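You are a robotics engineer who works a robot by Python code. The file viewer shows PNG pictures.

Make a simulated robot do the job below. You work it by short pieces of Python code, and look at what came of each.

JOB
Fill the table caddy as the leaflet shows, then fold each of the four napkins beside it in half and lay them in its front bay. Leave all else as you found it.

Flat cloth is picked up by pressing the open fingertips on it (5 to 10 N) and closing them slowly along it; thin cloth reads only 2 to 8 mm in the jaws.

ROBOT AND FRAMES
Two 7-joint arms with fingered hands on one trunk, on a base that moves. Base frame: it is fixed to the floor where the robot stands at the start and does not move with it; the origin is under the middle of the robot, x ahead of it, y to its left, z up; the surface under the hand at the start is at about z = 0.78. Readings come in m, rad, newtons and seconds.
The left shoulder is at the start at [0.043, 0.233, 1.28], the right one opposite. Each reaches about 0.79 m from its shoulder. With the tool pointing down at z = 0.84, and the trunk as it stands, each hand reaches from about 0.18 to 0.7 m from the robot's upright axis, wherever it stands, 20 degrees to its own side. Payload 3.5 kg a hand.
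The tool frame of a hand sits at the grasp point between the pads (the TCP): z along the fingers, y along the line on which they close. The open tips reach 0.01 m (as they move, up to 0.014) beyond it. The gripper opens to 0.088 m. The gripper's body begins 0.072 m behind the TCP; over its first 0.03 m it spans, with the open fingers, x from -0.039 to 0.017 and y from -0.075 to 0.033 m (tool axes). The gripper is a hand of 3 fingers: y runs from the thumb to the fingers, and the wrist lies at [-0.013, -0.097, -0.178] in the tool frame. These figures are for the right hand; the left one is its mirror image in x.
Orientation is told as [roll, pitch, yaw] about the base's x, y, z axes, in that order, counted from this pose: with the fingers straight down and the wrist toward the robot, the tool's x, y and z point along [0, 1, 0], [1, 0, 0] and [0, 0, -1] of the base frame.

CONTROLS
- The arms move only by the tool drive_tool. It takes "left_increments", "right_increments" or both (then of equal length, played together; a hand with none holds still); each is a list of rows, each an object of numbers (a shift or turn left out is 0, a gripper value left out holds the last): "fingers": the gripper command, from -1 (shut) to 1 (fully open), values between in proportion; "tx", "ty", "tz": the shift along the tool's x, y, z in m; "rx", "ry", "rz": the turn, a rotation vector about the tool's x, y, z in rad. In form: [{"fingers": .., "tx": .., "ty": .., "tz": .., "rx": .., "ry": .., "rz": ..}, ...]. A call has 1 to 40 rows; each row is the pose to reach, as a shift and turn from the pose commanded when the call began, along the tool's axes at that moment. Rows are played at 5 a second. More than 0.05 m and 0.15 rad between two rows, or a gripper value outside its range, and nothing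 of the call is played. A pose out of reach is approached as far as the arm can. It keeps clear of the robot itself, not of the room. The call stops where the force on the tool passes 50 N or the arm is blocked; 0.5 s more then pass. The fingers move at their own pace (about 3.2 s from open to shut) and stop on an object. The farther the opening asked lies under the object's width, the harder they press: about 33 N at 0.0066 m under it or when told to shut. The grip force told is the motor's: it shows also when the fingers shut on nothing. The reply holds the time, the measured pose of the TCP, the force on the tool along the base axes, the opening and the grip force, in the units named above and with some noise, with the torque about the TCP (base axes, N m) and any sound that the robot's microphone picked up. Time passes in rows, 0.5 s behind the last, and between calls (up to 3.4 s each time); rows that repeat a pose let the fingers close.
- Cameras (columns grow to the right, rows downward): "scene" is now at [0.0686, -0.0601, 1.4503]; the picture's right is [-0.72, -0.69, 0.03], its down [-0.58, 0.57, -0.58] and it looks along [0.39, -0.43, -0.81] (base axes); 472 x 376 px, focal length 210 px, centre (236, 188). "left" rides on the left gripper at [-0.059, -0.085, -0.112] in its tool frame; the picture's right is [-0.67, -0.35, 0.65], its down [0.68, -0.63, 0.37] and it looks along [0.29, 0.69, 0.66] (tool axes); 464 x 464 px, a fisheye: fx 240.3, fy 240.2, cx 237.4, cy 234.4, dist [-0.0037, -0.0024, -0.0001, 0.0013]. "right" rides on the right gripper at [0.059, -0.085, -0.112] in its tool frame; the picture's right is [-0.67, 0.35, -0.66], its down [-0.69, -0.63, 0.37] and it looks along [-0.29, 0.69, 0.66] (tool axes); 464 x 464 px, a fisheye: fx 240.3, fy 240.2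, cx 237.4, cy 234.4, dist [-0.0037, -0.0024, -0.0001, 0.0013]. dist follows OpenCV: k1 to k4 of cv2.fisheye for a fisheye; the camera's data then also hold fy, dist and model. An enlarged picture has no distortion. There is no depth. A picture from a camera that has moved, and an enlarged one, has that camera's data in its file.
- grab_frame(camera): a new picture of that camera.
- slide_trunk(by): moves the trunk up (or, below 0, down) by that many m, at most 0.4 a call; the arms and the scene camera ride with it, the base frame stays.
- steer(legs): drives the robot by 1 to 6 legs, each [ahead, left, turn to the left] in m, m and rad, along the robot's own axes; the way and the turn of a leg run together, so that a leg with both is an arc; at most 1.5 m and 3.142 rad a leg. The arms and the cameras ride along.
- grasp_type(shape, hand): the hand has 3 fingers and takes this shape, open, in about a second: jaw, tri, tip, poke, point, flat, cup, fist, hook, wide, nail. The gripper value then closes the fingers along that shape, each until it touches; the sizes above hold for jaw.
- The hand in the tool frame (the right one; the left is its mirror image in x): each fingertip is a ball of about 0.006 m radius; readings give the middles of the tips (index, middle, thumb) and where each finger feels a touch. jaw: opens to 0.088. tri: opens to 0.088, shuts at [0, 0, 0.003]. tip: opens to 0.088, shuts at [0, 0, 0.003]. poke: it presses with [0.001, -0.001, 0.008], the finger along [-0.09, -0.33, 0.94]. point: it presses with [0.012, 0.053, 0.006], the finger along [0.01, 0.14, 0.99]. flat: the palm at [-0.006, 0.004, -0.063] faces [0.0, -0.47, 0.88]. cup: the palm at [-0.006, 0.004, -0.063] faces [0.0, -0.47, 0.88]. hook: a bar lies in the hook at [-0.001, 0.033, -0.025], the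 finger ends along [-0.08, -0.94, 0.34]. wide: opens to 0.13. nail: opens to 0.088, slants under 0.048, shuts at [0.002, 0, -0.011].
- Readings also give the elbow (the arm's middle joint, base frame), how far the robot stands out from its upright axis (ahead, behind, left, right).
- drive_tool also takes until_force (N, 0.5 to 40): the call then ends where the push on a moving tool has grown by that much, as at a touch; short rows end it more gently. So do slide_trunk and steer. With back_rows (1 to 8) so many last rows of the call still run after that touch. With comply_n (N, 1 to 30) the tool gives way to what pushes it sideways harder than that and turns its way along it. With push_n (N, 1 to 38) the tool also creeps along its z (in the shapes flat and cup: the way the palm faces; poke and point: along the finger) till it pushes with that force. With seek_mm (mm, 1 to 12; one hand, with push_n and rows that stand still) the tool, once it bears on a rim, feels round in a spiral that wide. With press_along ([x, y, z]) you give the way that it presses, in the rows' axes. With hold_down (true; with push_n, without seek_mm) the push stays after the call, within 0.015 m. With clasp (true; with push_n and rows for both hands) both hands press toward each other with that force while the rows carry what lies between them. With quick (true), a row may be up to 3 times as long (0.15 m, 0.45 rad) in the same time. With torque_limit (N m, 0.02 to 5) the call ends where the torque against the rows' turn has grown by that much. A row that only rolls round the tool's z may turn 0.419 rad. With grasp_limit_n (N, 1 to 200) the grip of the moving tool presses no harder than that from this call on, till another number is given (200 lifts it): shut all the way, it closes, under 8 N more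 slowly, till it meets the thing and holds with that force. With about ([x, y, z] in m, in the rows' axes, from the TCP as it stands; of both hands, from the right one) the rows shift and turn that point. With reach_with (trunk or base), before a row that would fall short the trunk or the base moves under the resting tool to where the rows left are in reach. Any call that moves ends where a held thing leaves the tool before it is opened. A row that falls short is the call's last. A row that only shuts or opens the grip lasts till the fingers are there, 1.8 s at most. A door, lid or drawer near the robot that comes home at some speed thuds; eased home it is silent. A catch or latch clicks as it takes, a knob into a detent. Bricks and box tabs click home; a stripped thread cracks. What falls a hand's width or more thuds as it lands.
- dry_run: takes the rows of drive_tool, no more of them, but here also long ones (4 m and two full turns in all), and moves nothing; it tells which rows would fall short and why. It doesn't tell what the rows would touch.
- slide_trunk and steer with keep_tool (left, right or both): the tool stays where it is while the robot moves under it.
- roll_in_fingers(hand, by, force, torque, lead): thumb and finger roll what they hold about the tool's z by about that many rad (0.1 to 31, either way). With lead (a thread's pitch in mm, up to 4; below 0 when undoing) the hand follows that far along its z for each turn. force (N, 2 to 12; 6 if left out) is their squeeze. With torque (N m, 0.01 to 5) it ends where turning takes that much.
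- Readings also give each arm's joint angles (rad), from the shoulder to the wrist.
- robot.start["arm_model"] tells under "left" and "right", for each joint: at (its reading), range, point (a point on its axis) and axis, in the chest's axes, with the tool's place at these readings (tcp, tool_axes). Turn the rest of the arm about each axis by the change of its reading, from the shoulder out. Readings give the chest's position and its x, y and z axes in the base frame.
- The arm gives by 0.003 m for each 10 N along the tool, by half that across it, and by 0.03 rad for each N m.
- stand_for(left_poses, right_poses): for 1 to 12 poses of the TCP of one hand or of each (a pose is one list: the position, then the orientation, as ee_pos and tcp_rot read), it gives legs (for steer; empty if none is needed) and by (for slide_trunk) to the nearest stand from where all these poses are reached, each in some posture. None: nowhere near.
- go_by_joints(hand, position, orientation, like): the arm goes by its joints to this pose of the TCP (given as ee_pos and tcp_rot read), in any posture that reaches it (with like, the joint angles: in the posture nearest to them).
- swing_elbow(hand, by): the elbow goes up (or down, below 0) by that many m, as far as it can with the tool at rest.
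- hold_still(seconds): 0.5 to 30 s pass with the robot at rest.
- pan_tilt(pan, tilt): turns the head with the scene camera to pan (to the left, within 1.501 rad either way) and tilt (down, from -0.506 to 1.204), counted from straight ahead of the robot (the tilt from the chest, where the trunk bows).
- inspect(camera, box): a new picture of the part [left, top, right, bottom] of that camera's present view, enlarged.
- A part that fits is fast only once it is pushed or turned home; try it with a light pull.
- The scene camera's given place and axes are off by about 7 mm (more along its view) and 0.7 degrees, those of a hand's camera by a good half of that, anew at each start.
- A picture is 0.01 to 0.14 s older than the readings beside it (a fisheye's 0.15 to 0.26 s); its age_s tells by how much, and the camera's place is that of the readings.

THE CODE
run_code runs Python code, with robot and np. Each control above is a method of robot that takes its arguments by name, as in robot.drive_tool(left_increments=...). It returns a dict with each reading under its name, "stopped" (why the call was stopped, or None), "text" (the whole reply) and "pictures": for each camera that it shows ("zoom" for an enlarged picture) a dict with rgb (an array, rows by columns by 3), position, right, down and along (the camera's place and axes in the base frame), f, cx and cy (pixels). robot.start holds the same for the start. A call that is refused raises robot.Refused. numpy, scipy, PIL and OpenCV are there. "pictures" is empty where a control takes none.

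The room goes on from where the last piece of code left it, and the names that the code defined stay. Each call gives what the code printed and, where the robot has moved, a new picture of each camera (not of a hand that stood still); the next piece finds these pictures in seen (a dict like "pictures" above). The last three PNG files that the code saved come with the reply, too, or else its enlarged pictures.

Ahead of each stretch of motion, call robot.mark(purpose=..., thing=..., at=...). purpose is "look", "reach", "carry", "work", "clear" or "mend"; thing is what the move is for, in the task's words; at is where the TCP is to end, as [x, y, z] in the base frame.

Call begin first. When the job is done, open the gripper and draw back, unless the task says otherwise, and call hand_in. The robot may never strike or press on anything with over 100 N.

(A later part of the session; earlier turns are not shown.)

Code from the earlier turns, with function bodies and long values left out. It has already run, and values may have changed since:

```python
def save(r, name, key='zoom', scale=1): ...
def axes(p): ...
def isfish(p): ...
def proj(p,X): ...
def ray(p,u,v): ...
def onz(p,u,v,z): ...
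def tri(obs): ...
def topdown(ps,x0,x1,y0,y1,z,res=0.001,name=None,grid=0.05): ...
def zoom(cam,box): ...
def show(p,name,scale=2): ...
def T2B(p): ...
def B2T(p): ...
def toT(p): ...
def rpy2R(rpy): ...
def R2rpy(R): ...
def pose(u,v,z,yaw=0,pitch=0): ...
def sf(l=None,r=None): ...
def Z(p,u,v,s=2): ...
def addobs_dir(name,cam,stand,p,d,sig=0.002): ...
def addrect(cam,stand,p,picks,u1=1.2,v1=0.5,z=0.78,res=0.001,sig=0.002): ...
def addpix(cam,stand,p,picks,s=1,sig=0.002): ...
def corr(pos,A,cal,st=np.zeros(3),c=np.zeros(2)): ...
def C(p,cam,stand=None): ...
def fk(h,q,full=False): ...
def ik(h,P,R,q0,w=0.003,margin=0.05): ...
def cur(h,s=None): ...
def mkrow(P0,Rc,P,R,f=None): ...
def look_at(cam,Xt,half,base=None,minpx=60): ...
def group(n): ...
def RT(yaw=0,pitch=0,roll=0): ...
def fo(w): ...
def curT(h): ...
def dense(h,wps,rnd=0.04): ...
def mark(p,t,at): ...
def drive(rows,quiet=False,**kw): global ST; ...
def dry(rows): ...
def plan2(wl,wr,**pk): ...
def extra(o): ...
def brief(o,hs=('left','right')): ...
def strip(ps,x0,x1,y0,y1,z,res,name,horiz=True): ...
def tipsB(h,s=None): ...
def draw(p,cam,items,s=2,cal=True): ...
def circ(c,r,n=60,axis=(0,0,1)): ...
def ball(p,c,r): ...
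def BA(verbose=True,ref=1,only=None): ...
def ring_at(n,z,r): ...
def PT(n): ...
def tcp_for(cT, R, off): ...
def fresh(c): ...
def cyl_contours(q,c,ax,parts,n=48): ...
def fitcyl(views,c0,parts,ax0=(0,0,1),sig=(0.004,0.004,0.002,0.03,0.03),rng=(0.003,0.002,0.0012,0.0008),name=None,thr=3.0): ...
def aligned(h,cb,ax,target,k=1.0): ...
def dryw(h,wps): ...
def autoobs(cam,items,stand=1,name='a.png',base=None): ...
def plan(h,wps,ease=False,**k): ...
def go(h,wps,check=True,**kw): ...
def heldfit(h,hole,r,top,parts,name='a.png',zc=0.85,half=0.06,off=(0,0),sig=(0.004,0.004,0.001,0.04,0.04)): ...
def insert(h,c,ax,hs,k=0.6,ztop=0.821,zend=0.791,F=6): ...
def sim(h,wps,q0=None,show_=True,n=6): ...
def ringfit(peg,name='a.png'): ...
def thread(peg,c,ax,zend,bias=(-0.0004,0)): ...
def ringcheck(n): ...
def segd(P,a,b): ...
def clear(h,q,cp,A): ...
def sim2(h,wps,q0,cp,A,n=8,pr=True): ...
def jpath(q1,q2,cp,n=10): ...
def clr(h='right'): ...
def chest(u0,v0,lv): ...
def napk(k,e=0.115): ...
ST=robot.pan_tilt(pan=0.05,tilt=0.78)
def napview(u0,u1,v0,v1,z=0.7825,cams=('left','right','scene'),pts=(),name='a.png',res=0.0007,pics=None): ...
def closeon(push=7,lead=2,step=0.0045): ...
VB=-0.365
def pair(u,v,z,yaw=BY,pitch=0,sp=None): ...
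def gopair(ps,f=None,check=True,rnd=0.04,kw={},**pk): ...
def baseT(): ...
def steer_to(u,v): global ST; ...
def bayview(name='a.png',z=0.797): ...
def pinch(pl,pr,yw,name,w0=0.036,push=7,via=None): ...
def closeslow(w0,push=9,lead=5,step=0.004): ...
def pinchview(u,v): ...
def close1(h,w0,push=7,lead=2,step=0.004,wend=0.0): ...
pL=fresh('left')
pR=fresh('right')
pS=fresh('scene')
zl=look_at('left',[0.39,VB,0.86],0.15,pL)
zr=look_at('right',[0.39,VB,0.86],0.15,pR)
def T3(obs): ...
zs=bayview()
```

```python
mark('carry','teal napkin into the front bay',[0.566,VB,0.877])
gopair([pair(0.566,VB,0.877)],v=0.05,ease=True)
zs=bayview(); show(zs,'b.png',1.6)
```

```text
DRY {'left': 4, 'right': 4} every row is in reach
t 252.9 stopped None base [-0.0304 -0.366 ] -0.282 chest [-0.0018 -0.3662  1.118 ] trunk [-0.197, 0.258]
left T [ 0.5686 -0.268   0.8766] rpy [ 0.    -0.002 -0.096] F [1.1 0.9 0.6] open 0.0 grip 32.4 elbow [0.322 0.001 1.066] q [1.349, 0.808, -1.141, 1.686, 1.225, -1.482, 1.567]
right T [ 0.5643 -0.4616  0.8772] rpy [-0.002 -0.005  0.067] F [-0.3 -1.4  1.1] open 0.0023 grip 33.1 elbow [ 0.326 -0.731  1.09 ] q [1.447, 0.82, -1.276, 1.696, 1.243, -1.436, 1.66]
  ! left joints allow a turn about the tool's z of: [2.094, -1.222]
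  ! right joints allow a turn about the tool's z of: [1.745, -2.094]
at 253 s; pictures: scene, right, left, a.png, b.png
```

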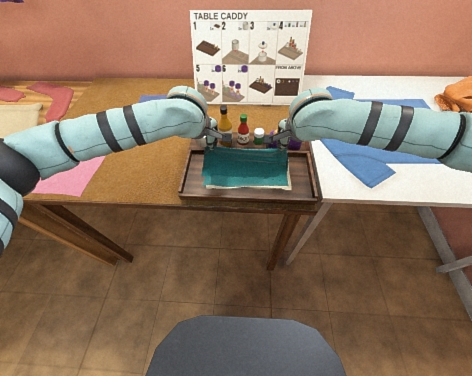

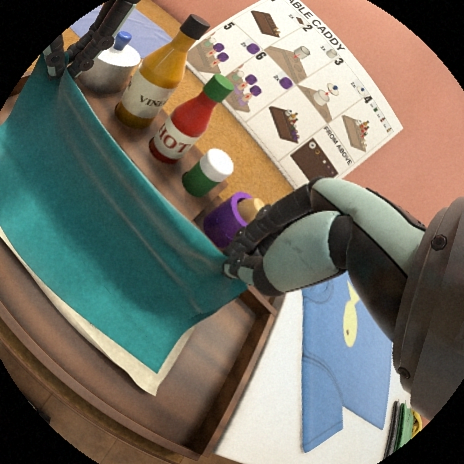

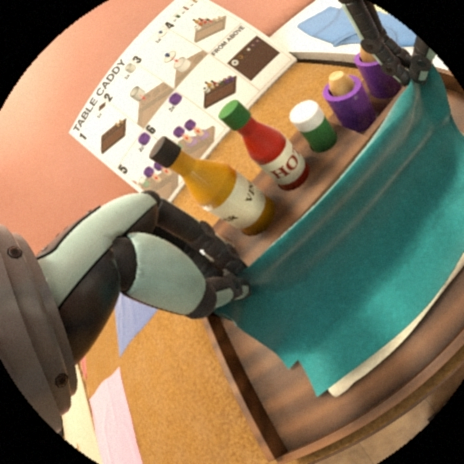

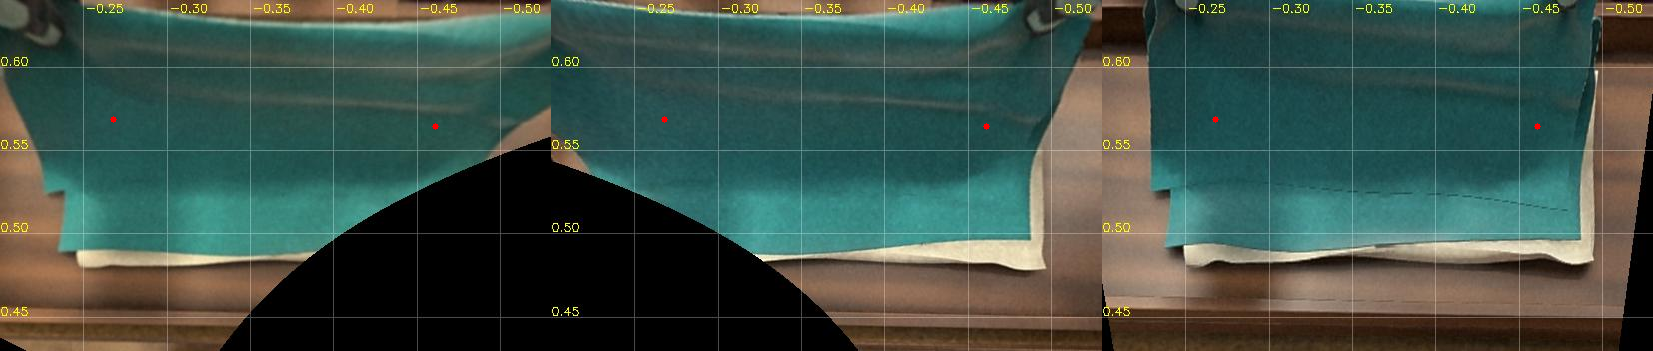

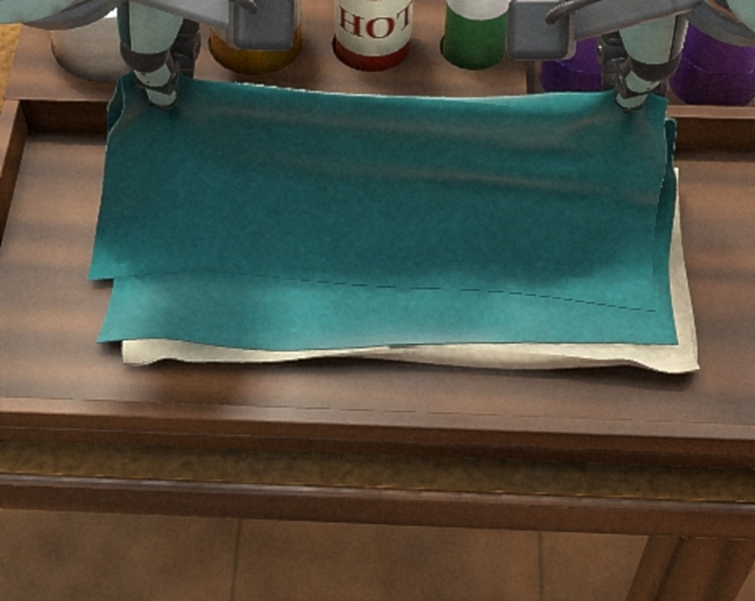

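```python
mark('work','fold teal napkin in half',[0.522,VB,0.882])
gopair([pair(0.522,VB,0.882,yaw=0.0)],v=0.06,ease=True)
zs=bayview(); show(zs,'b.png',1.6)
```

```text
DRY {'left': 4, 'right': 4} every row is in reach
t 254.0 stopped None base [-0.0304 -0.366 ] -0.282 chest [-0.002  -0.3662  1.118 ] trunk [-0.197, 0.258]
left T [ 0.5221 -0.268   0.8821] rpy [-0.002  0.003 -0.078] F [ 1.4 -0.1  1.2] open 0.0 grip 33.3 elbow [0.313 0.018 1.07 ] q [1.333, 0.871, -1.15, 1.892, 1.253, -1.609, 1.752]
right T [ 0.5219 -0.4616  0.882 ] rpy [0.    0.003 0.075] F [ 1.  -0.3 -1.6] open 0.0023 grip 32.8 elbow [ 0.317 -0.747  1.094] q [1.438, 0.883, -1.281, 1.883, 1.26, -1.529, 1.792]
  ! left joints allow a turn about the tool's z of: [2.793, -0.873]
  ! right joints allow a turn about the tool's z of: [1.745, -2.793]
at 254 s; pictures: scene, right, left, a.png, b.png
```

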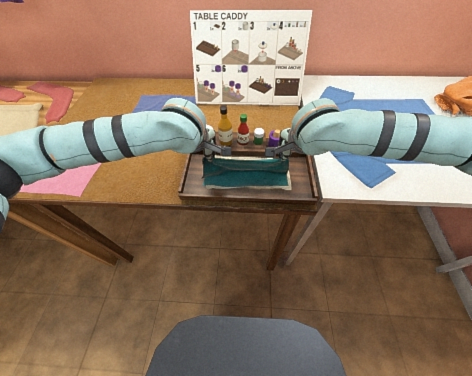

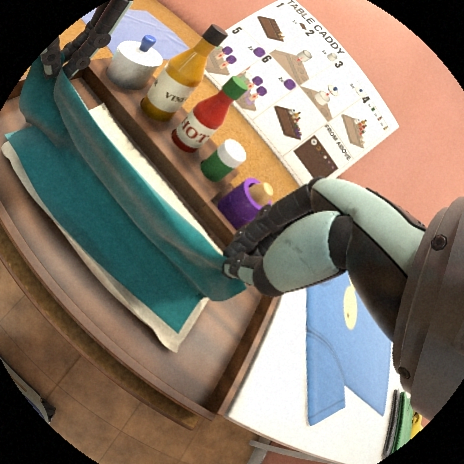

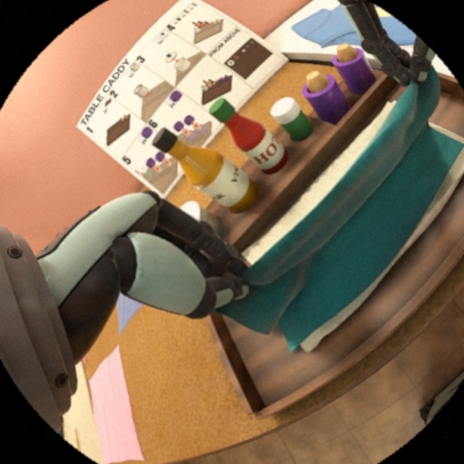

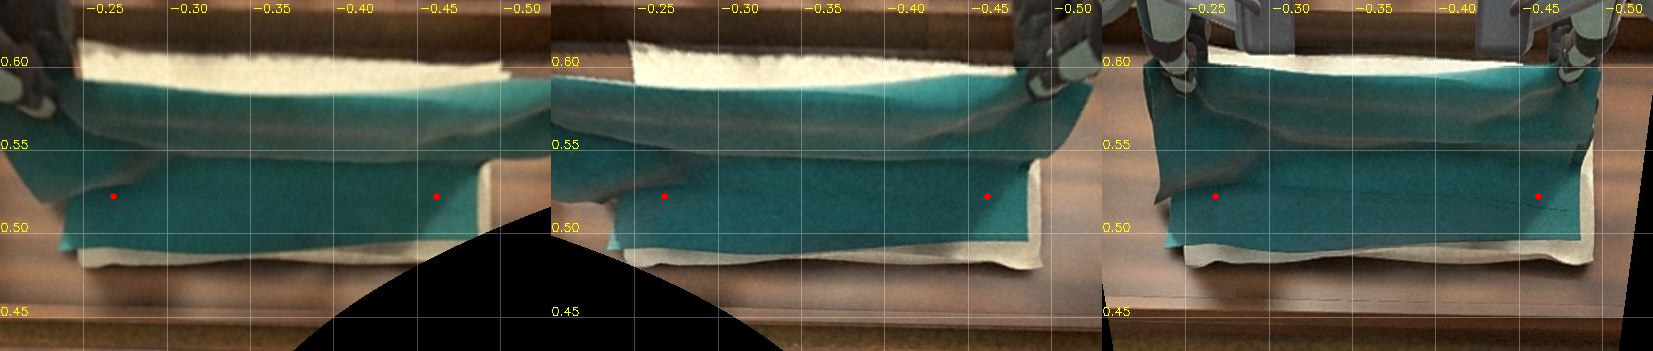

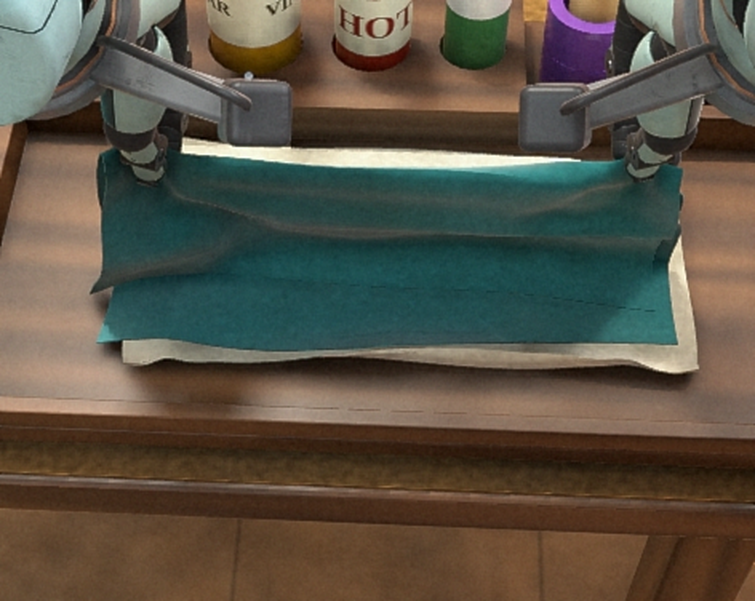

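```python
mark('work','fold teal napkin in half',[0.510,VB,0.918])
gopair([pair(0.510,VB,0.918,yaw=0.0)],v=0.06,ease=True)
zs=bayview(); show(zs,'b.png',1.6)
```

```text
DRY {'left': 4, 'right': 4} every row is in reach
t 255.3 stopped None base [-0.0304 -0.366 ] -0.282 chest [-0.0018 -0.3663  1.1172] trunk [-0.197, 0.258]
left T [ 0.5092 -0.2686  0.918 ] rpy [-0.002  0.003 -0.078] F [-0.1 -0.4  0.9] open 0.0 grip 33.0 elbow [0.315 0.023 1.092] q [1.4, 0.915, -1.129, 1.967, 1.368, -1.693, 1.808]
right T [ 0.5097 -0.4627  0.9183] rpy [0.    0.002 0.084] F [-0.4 -2.3  0. ] open 0.0023 grip 33.0 elbow [ 0.316 -0.754  1.121] q [1.518, 0.939, -1.276, 1.96, 1.367, -1.576, 1.822]
  ! left joints allow a turn about the tool's z of: [2.618, -0.873]
  ! right joints allow a turn about the tool's z of: [1.745, -2.618]
at 256 s; pictures: scene, right, left, a.png, b.png
```

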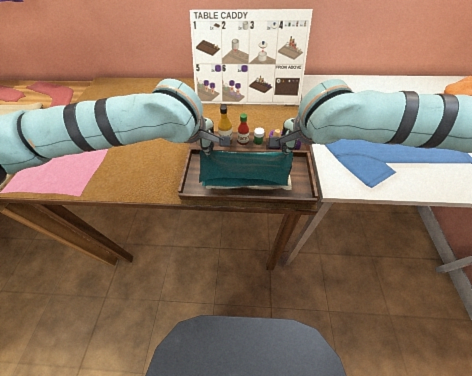

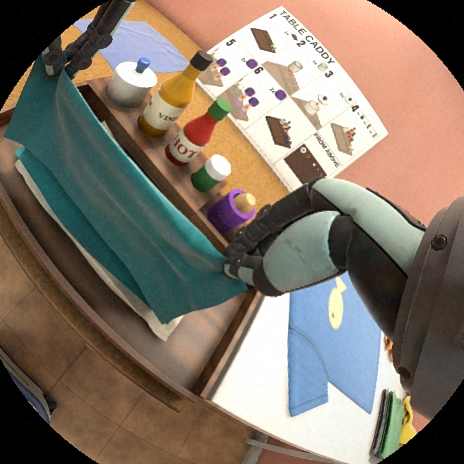

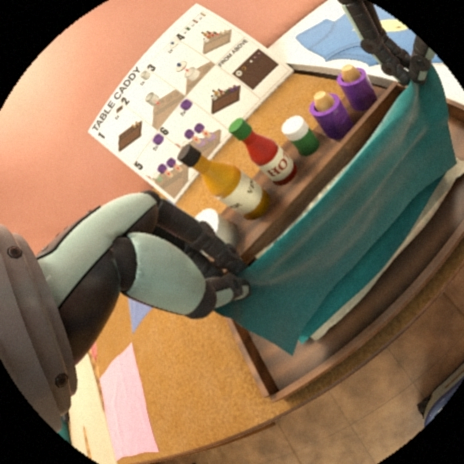

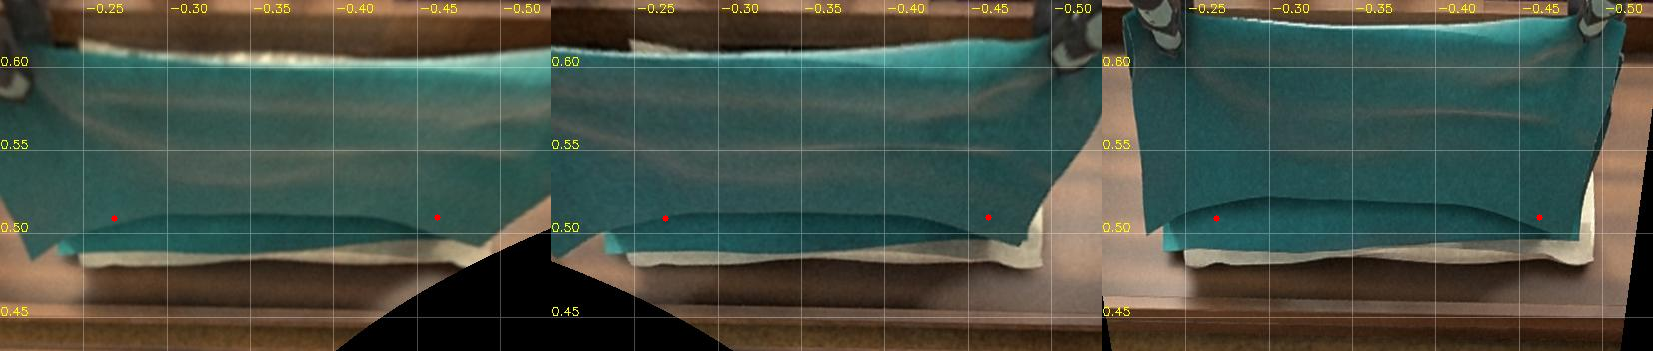

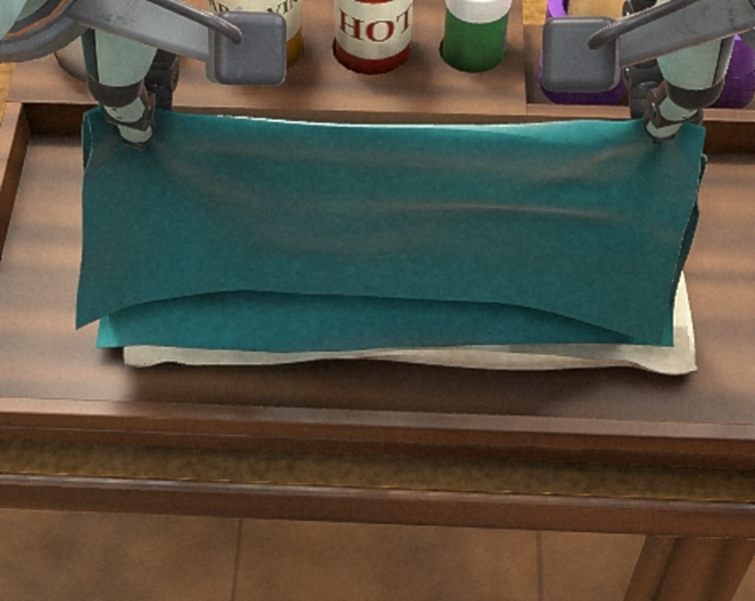

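```python
mark('carry','teal napkin into the front bay',[0.575,VB,0.834])
gopair([pair(0.508,VB,0.905,yaw=0.0),pair(0.53,VB,0.886,yaw=0.0),pair(0.558,VB,0.858,yaw=0.0),pair(0.575,VB,0.834,yaw=0.0)],v=0.06,rnd=0.02,ease=True)
zs=bayview(); show(zs,'b.png',1.6)
```

```text
DRY {'left': 7, 'right': 7} every row is in reach
t 257.4 stopped None base [-0.0304 -0.366 ] -0.282 chest [-0.0022 -0.3662  1.119 ] trunk [-0.197, 0.258]
left T [ 0.5751 -0.2671  0.8341] rpy [ 0.    -0.002 -0.078] F [ 2.  -1.7  2.6] open 0.0 grip 33.5 elbow [ 0.32  -0.007  1.045] q [1.293, 0.759, -1.178, 1.606, 1.117, -1.395, 1.555]
right T [ 0.5756 -0.462   0.834 ] rpy [-0.002 -0.004  0.077] F [ 0.3 -0.7  1.5] open 0.0023 grip 32.8 elbow [ 0.326 -0.722  1.066] q [1.382, 0.764, -1.304, 1.592, 1.134, -1.325, 1.6]
  ! left joints allow a turn about the tool's z of: [1.92, -1.222]
  ! right joints allow a turn about the tool's z of: [1.222, -1.92]
at 257 s; pictures: scene, right, left, a.png, b.png
```

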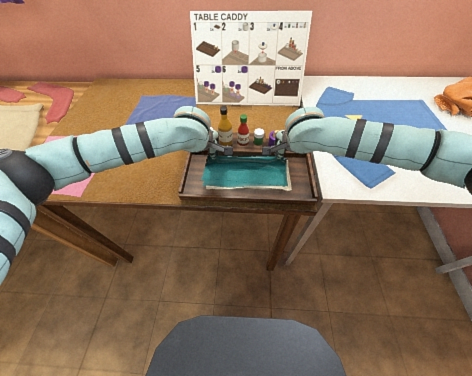

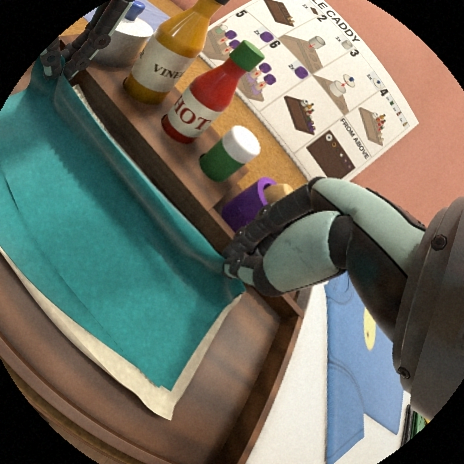

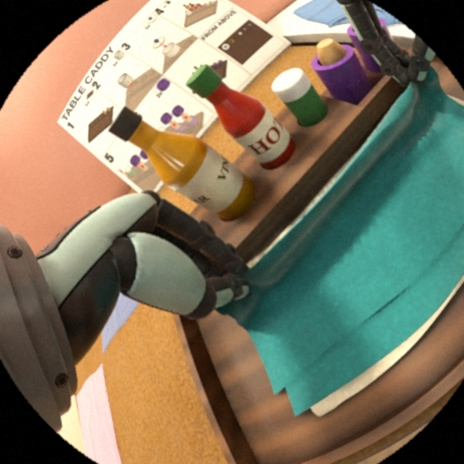

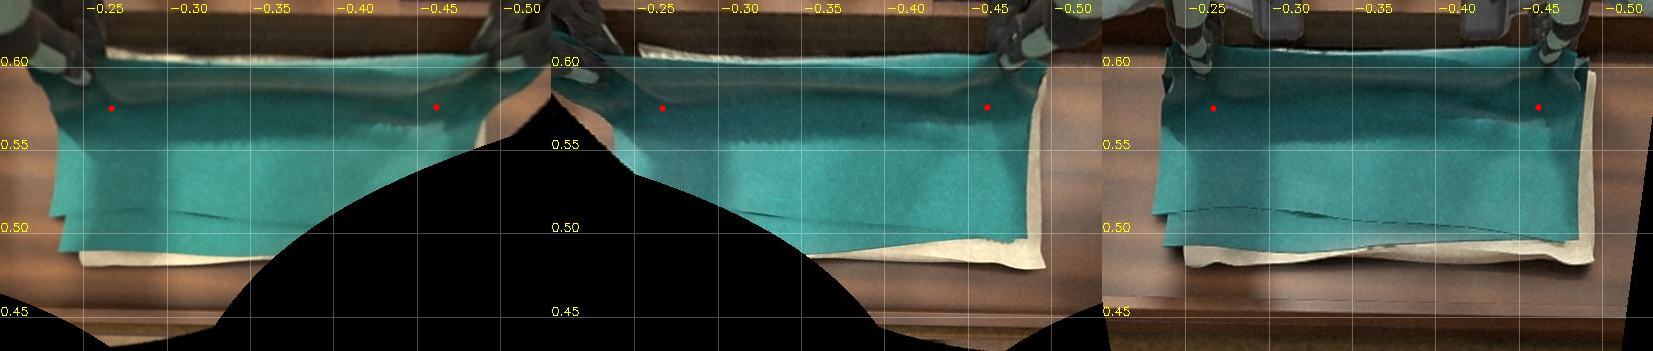

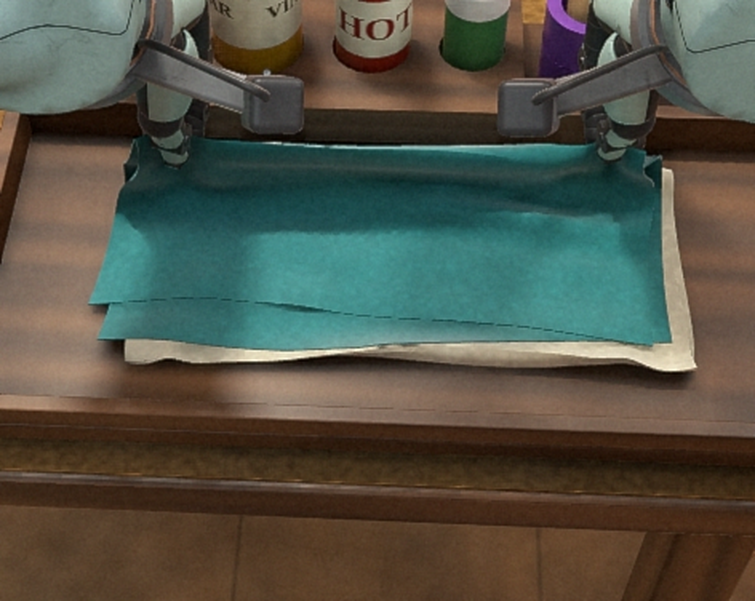

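```python
mark('clear','teal napkin',[0.585,VB,0.84])
wl,wr=[],[]
for (u,z,p,f) in [(0.577,0.833,-0.05,fo(0.012)),(0.581,0.832,-0.12,fo(0.024)),(0.587,0.834,-0.2,fo(0.024))]:
    a,b=pair(u,VB,z,yaw=0.0,pitch=p); wl.append((a,f)); wr.append((b,f))
rows={}
for h,w in (('left',wl),('right',wr)):
    P0,Rc=cur(h); rr=[]
    for (pt,R),f in w:
        for k in range(2):
            r=mkrow(P0,Rc,T2B(pt),R); r['fingers']=f; rr.append(r)
    rows[h]=rr
print(rows['left'])
# smooth in-between rows
for h in rows:
    rr=rows[h]; z0={k:0.0 for k in rr[0]}; z0['fingers']=-1
    for i in (0,2,4):
        a=z0 if i==0 else rr[i-1]; rr[i]={k:float((a[k]+rr[i+1][k])/2) for k in rr[i+1]}
if dry(rows): drive(rows)
zs=bayview(); show(zs,'b.png',1.6)
```

```text
[{'tx': -0.00069, 'ty': 0.00199, 'tz': 0.0011, 'rx': -0.048, 'ry': -5e-05, 'rz': 0.002, 'fingers': -0.726027397260274}, {'tx': -0.00069, 'ty': 0.00199, 'tz': 0.0011, 'rx': -0.048, 'ry': -5e-05, 'rz': 0.002, 'fingers': -0.726027397260274}, {'tx': -0.00037, 'ty': 0.00597, 'tz': 0.00211, 'rx': -0.118, 'ry': -0.00012, 'rz': 0.002, 'fingers': -0.45205479452054786}, {'tx': -0.00037, 'ty': 0.00597, 'tz': 0.00211, 'rx': -0.118, 'ry': -0.00012, 'rz': 0.002, 'fingers': -0.45205479452054786}, {'tx': 9e-05, 'ty': 0.01196, 'tz': 0.00012, 'rx': -0.198, 'ry': -0.0002, 'rz': 0.00199, 'fingers': -0.45205479452054786}, {'tx': 9e-05, 'ty': 0.01196, 'tz': 0.00012, 'rx': -0.198, 'ry': -0.0002, 'rz': 0.00199, 'fingers': -0.45205479452054786}]
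DRY {'left': 6, 'right': 6} every row is in reach
t 259.0 stopped None base [-0.0304 -0.366 ] -0.282 chest [-0.0023 -0.3663  1.119 ] trunk [-0.197, 0.258]
left T [ 0.5872 -0.2685  0.8341] rpy [ 0.003 -0.199 -0.087] F [ 0.7 -0.8  0.8] open 0.0241 grip 0.0 elbow [0.31  0.001 1.028] q [1.222, 0.766, -1.175, 1.672, 0.815, -1.326, 1.649]
right T [ 0.5867 -0.4617  0.8335] rpy [ 0.009 -0.194  0.079] F [-0.  -2.  -0.9] open 0.0244 grip 0.1 elbow [ 0.316 -0.731  1.048] q [1.309, 0.777, -1.292, 1.662, 0.836, -1.276, 1.723]
  ! left joints allow a turn about the tool's z of: [0.698, -1.92]
  ! right joints allow a turn about the tool's z of: [1.222, -0.698]
at 259 s; pictures: scene, right, left, a.png, b.png
```

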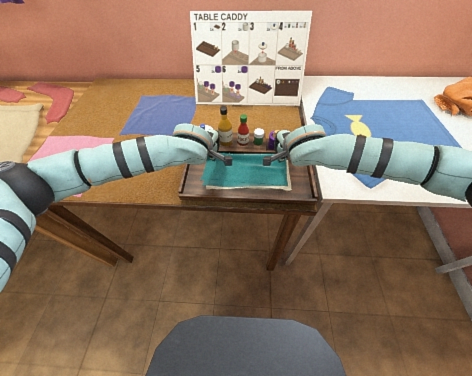

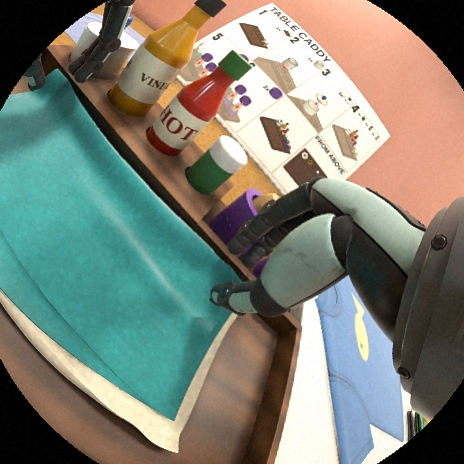

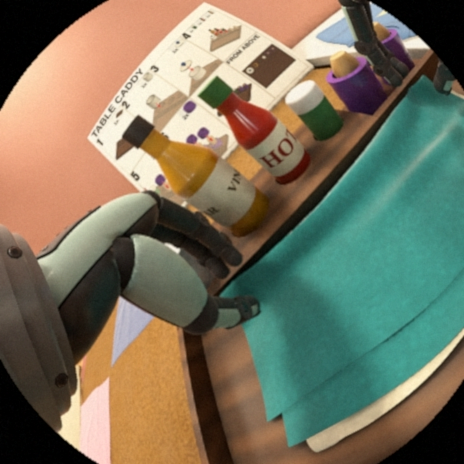

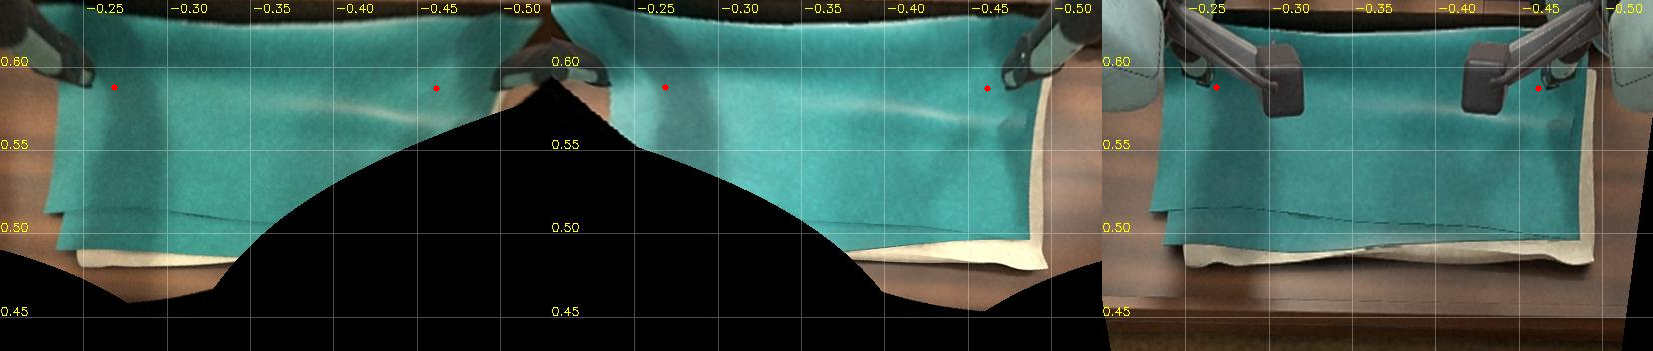

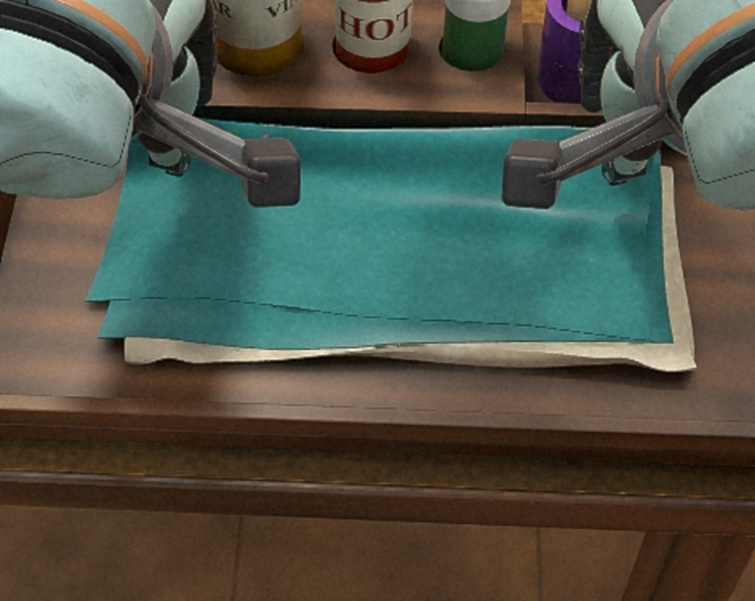

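```python
mark('clear','teal napkin',[0.53,VB,0.90])
wl=[];wr=[]
for (u,z,p,f) in [(0.578,0.862,-0.18,fo(0.026)),(0.53,0.90,0.0,fo(0.047))]:
    a,b=pair(u,VB,z,pitch=p); wl.append((a[0],a[1],f,0.03)); wr.append((b[0],b[1],f,0.03))
rows=plan2(wl,wr,v=0.10,ease=True)
if dry(rows): drive(rows)
zs=bayview(z=0.803); show(zs,'b.png',1.6)
show(look_at('right',[0.60,-0.26,0.81],0.06,fresh('right')),'c.png',1.5)
```

```text
DRY {'left': 7, 'right': 7} every row is in reach
t 260.7 stopped None base [-0.0304 -0.366 ] -0.282 chest [-0.0022 -0.3662  1.1186] trunk [-0.197, 0.258]
left T [ 0.5318 -0.268   0.9003] rpy [ 0.002 -0.003 -0.099] F [0.6 0.6 1. ] open 0.0452 grip 0.0 elbow [0.315 0.017 1.076] q [1.351, 0.871, -1.115, 1.866, 1.29, -1.613, 1.693]
right T [ 0.5283 -0.4615  0.8999] rpy [-0.002 -0.002  0.061] F [ 0.9 -2.1  1.6] open 0.0452 grip 0.1 elbow [ 0.319 -0.746  1.102] q [1.459, 0.883, -1.251, 1.869, 1.304, -1.562, 1.787]
  ! left joints allow a turn about the tool's z of: [2.618, -1.047]
  ! right joints allow a turn about the tool's z of: [1.745, -2.618]
at 261 s; pictures: scene, right, left, a.png, b.png, c.png
```

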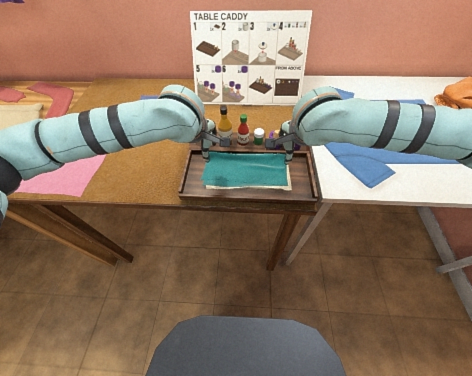

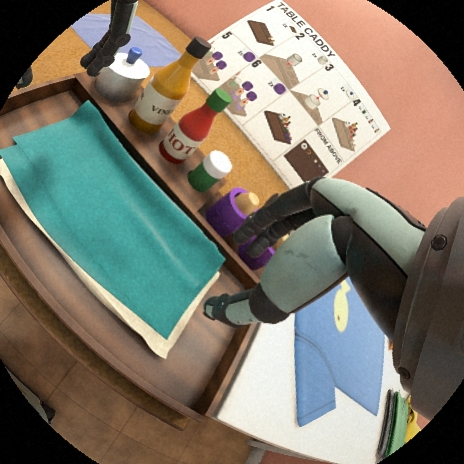

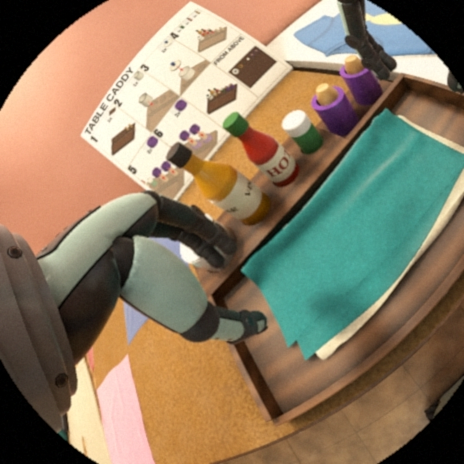

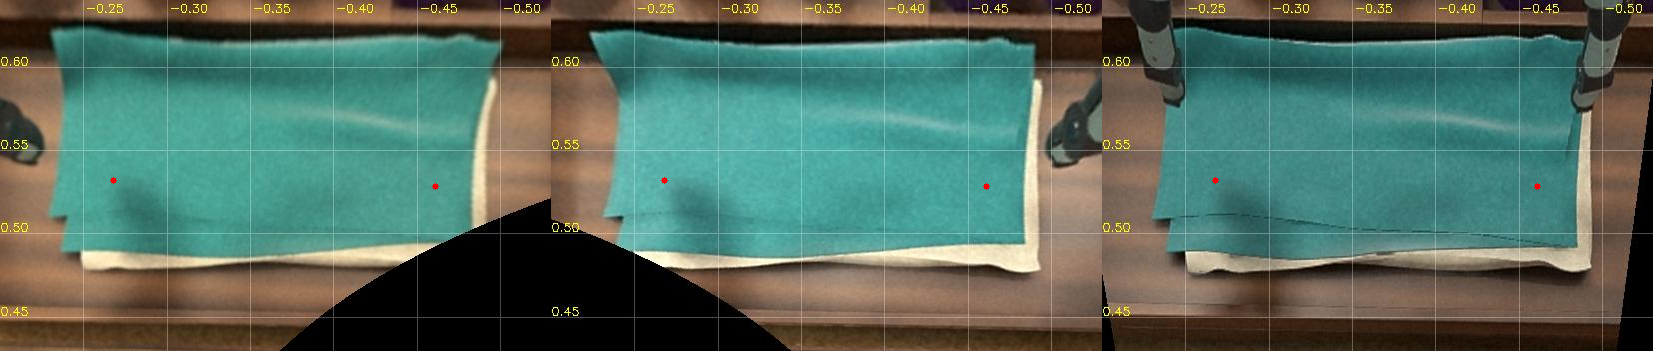

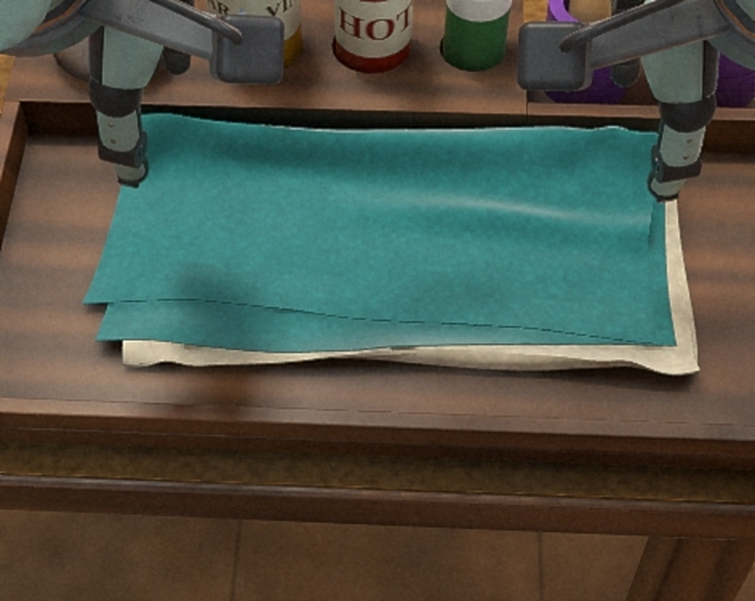

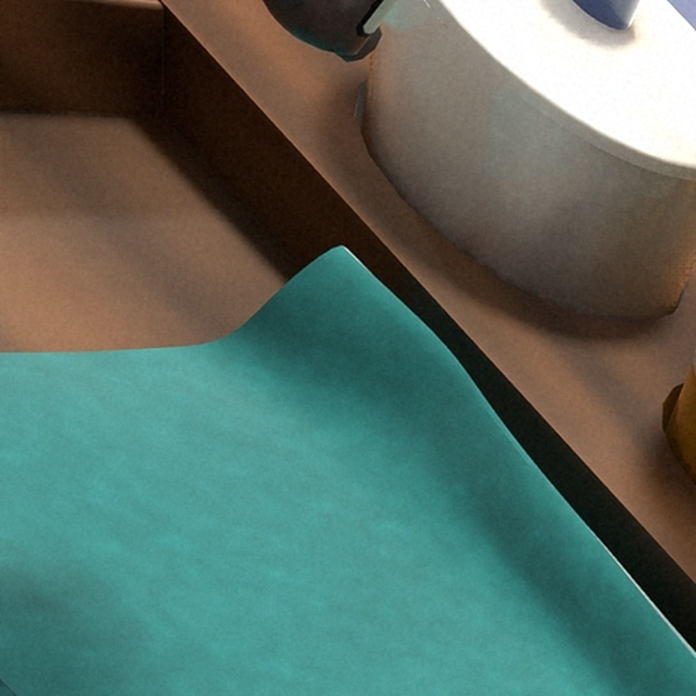

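```python
pl,pr,yw=napk('p'); print(pl,pr,yw)
mark('reach','pink napkin',[(pl[0]+pr[0])/2,(pl[1]+pr[1])/2,0.7925])
steer_to(-0.01,0.243)
napview(0.42,0.75,0.08,0.41,pts=[pl,pr],name='c.png',pics={'scene':look_at('scene',[0.585,0.243,0.782],0.17,fresh('scene'))})
```

```text
[0.584  0.3371 0.7822] [0.5804 0.145  0.7822] -0.01863452312968834
t 264.3 stopped None base [-0.0062  0.2437] -0.284 chest [0.0201 0.2445 1.1186] trunk [-0.197, 0.257]
left T [0.5544 0.3445 0.9004] rpy [ 0.004 -0.002 -0.098] F [0.  0.2 1.6] open 0.0452 grip 0.0 elbow [0.336 0.63  1.076] q [1.351, 0.871, -1.115, 1.864, 1.29, -1.611, 1.689]
right T [0.5511 0.1509 0.8998] rpy [ 0.    -0.002  0.063] F [-1.7 -1.5  0.7] open 0.0464 grip 0.1 elbow [ 0.342 -0.132  1.102] q [1.459, 0.881, -1.251, 1.868, 1.304, -1.562, 1.787]
at 264 s; pictures: scene, right, left, c.png
```

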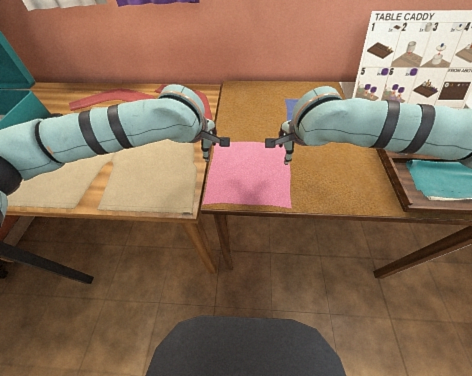

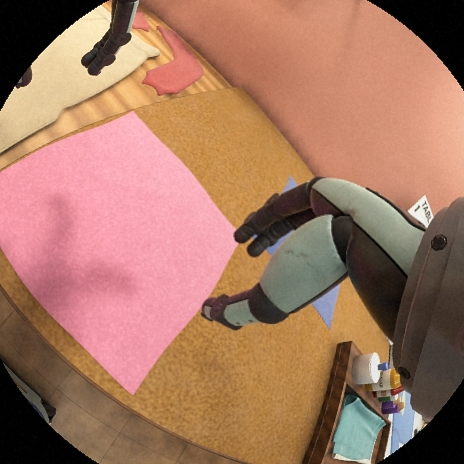

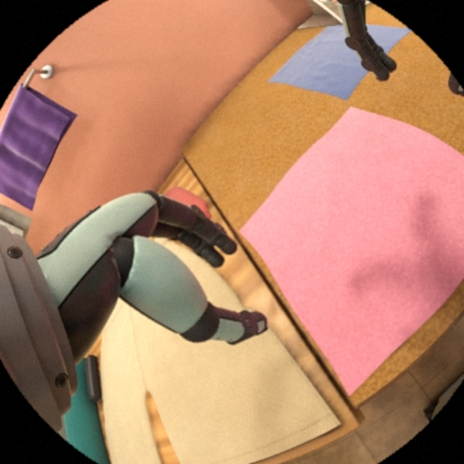

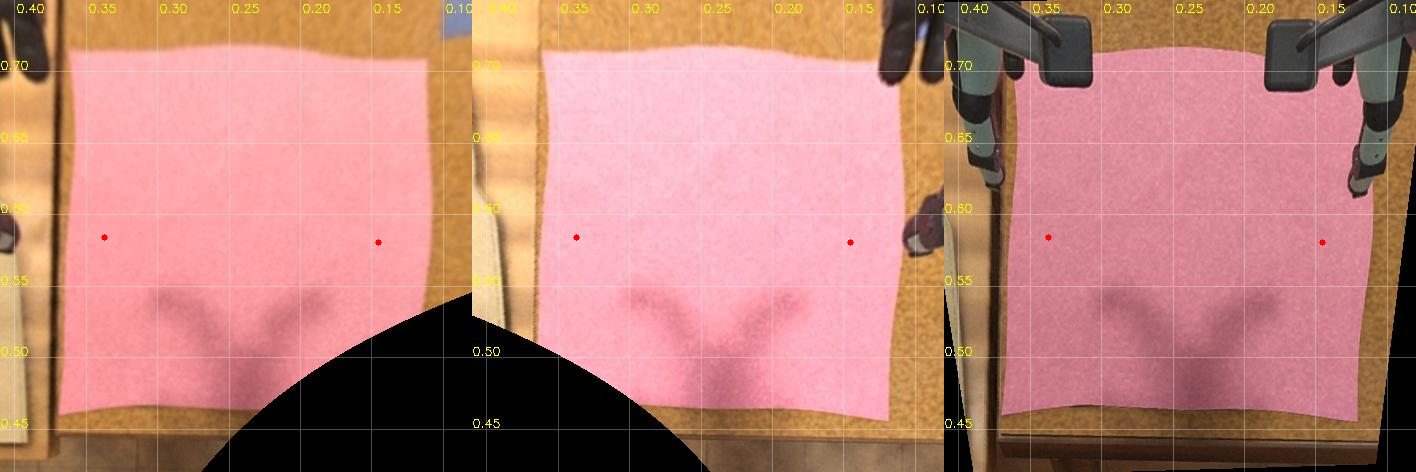

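```python
print(ST['left_fingertips'],ST['right_fingertips'])
SP=0.194; yw=-0.028; cu,cv=0.583,0.2345
mark('reach','pink napkin',[cu,cv,0.7925])
gopair([pair(cu-0.003,cv,0.83,yaw=yw,pitch=-0.02),pair(cu,cv,0.7925,yaw=yw,pitch=-0.02)],f=fo(0.047),v=0.10,vend=0.04,ease=True)
print(ST['left_fingertips'],ST['right_fingertips'])
pinchview(cu,cv)
```

```text
[[-0.0049, 0.0283, 0.0029], [0.0095, 0.0299, 0.0033], [0.001, -0.0304, 0.0023]] [[0.004, 0.0283, 0.0031], [-0.0091, 0.0293, 0.0036], [-0.0005, -0.0302, 0.0023]]
DRY {'left': 5, 'right': 5} every row is in reach
t 265.7 stopped None base [-0.0062  0.2437] -0.284 chest [0.0201 0.2462 1.1187] trunk [-0.197, 0.257]
left T [0.5859 0.3325 0.7926] rpy [-0.002 -0.017 -0.106] F [0.5 0.6 2.4] open 0.0452 grip 0.1 elbow [0.334 0.597 1.013] q [1.201, 0.696, -1.175, 1.587, 0.977, -1.347, 1.552]
right T [0.5797 0.1388 0.7928] rpy [-0.005 -0.018  0.056] F [-0.7 -1.1  0.4] open 0.0464 grip 0.0 elbow [ 0.335 -0.12   1.036] q [1.269, 0.771, -1.297, 1.641, 0.995, -1.321, 1.67]
  ! left joints allow a turn about the tool's z of: [1.92, -1.745]
  ! right joints allow a turn about the tool's z of: [1.222, -0.698]
[[-0.0049, 0.0283, 0.0029], [0.0095, 0.0299, 0.0033], [0.001, -0.0304, 0.0023]] [[0.004, 0.0283, 0.0031], [-0.0091, 0.0293, 0.0036], [-0.0005, -0.0302, 0.0023]]
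at 266 s; pictures: scene, right, left, c.png, a.png, b.png
```

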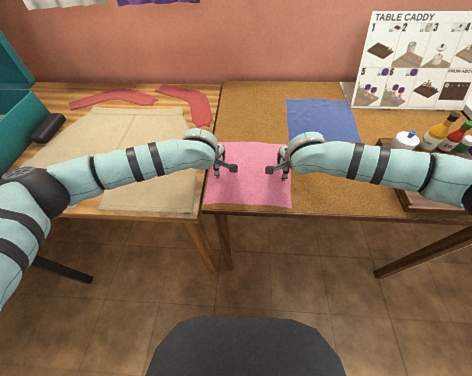

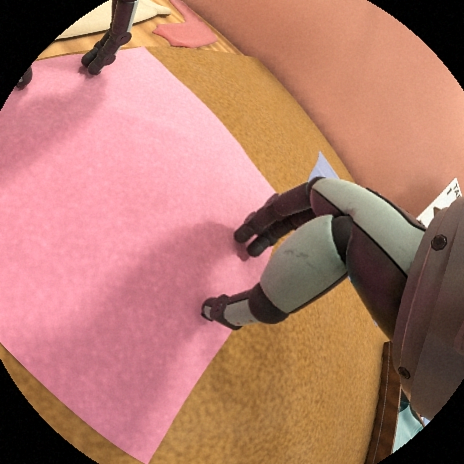

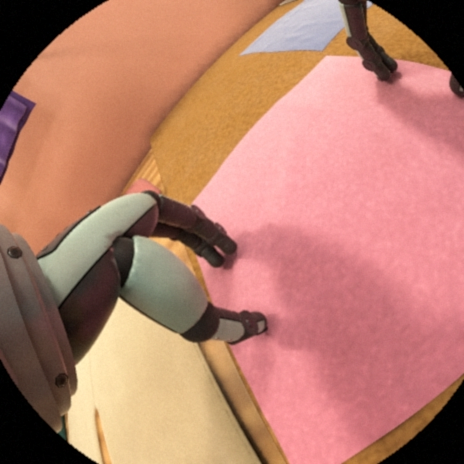

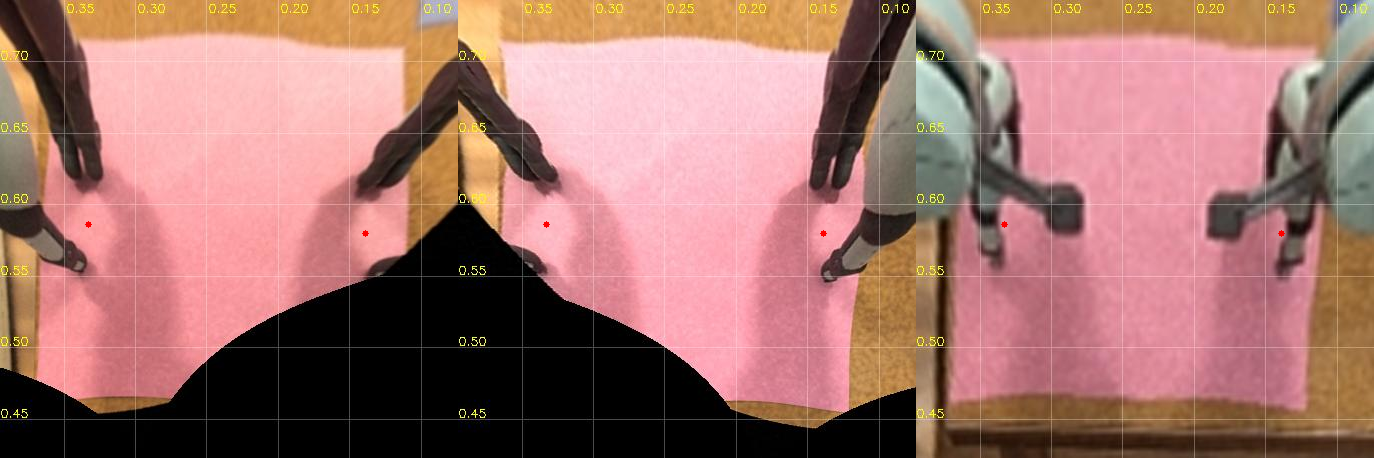

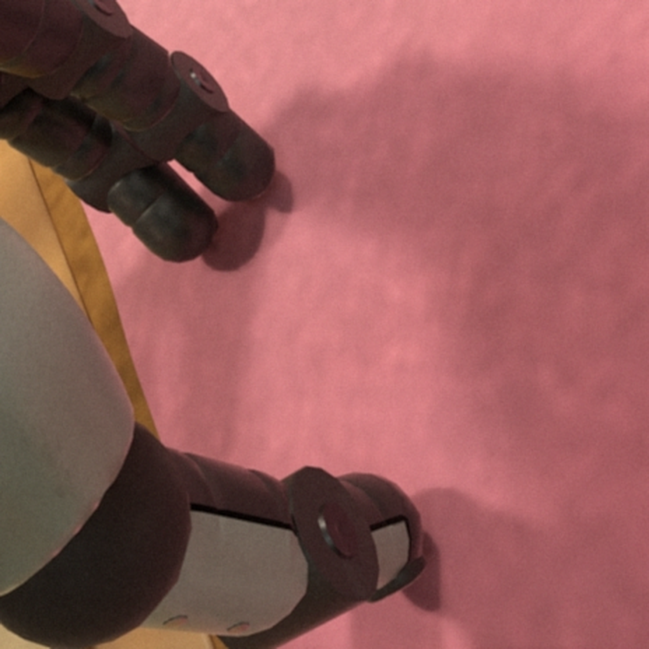

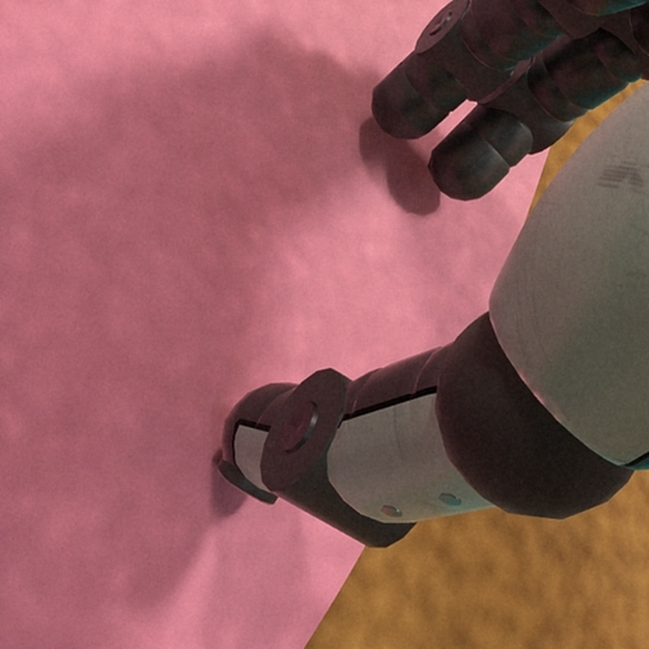

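```python
mark('work','fold pink napkin in half',[cu,cv,0.789])
closeslow(0.047,push=8,lead=5)
brief(ST)
pinchview(cu,cv)
```

```text
stopped in row 7 (right hand): the held thing left the tool; the commanded pose is now the measured one [(0.7901, 0.0226, 8.5, 1.6), (0.7906, 0.036, 0.0, 4.4)]
stopped in row 1 (right hand): the held thing left the tool; the commanded pose is now the measured one [(0.791, 0.0244, 0.1, 4.3), (0.7902, 0.0345, 0.1, 7.9)]
None [(0.7898, 0.0026, 32.9, 10.1), (0.7895, 0.0035, 32.5, 9.0)]
[[-0.006, 0.0068, 0.0027], [0.0054, 0.0038, 0.0019], [-0.0005, -0.0016, -0.0003]] [[0.0046, 0.0071, 0.0027], [-0.012, 0.0058, 0.0011], [-0.0009, 0.0063, -0.0032]]
t 275.7 stopped None base [-0.0062  0.2437] -0.284 chest [0.0185 0.2462 1.1188] trunk [-0.197, 0.257]
left T [0.5854 0.3323 0.7898] rpy [-0.003 -0.017 -0.106] F [ 1.2  0.1 10.1] open 0.0026 grip 32.9 elbow [0.333 0.597 1.01 ] q [1.192, 0.689, -1.171, 1.576, 0.969, -1.339, 1.545]
right T [0.5814 0.1389 0.7895] rpy [-0.004 -0.024  0.054] F [ 3.7 -2.7  9. ] open 0.0035 grip 32.5 elbow [ 0.334 -0.118  1.033] q [1.258, 0.763, -1.293, 1.625, 0.977, -1.309, 1.663]
  ! left_mean force: [0.74, -0.63, 7.79]
  ! right_mean force: [0.95, -1.61, 7.71]
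  ! left joints allow a turn about the tool's z of: [1.92, -1.396]
  ! right joints allow a turn about the tool's z of: [1.222, -0.698]
at 278 s; pictures: scene, right, left, c.png, a.png, b.png
```

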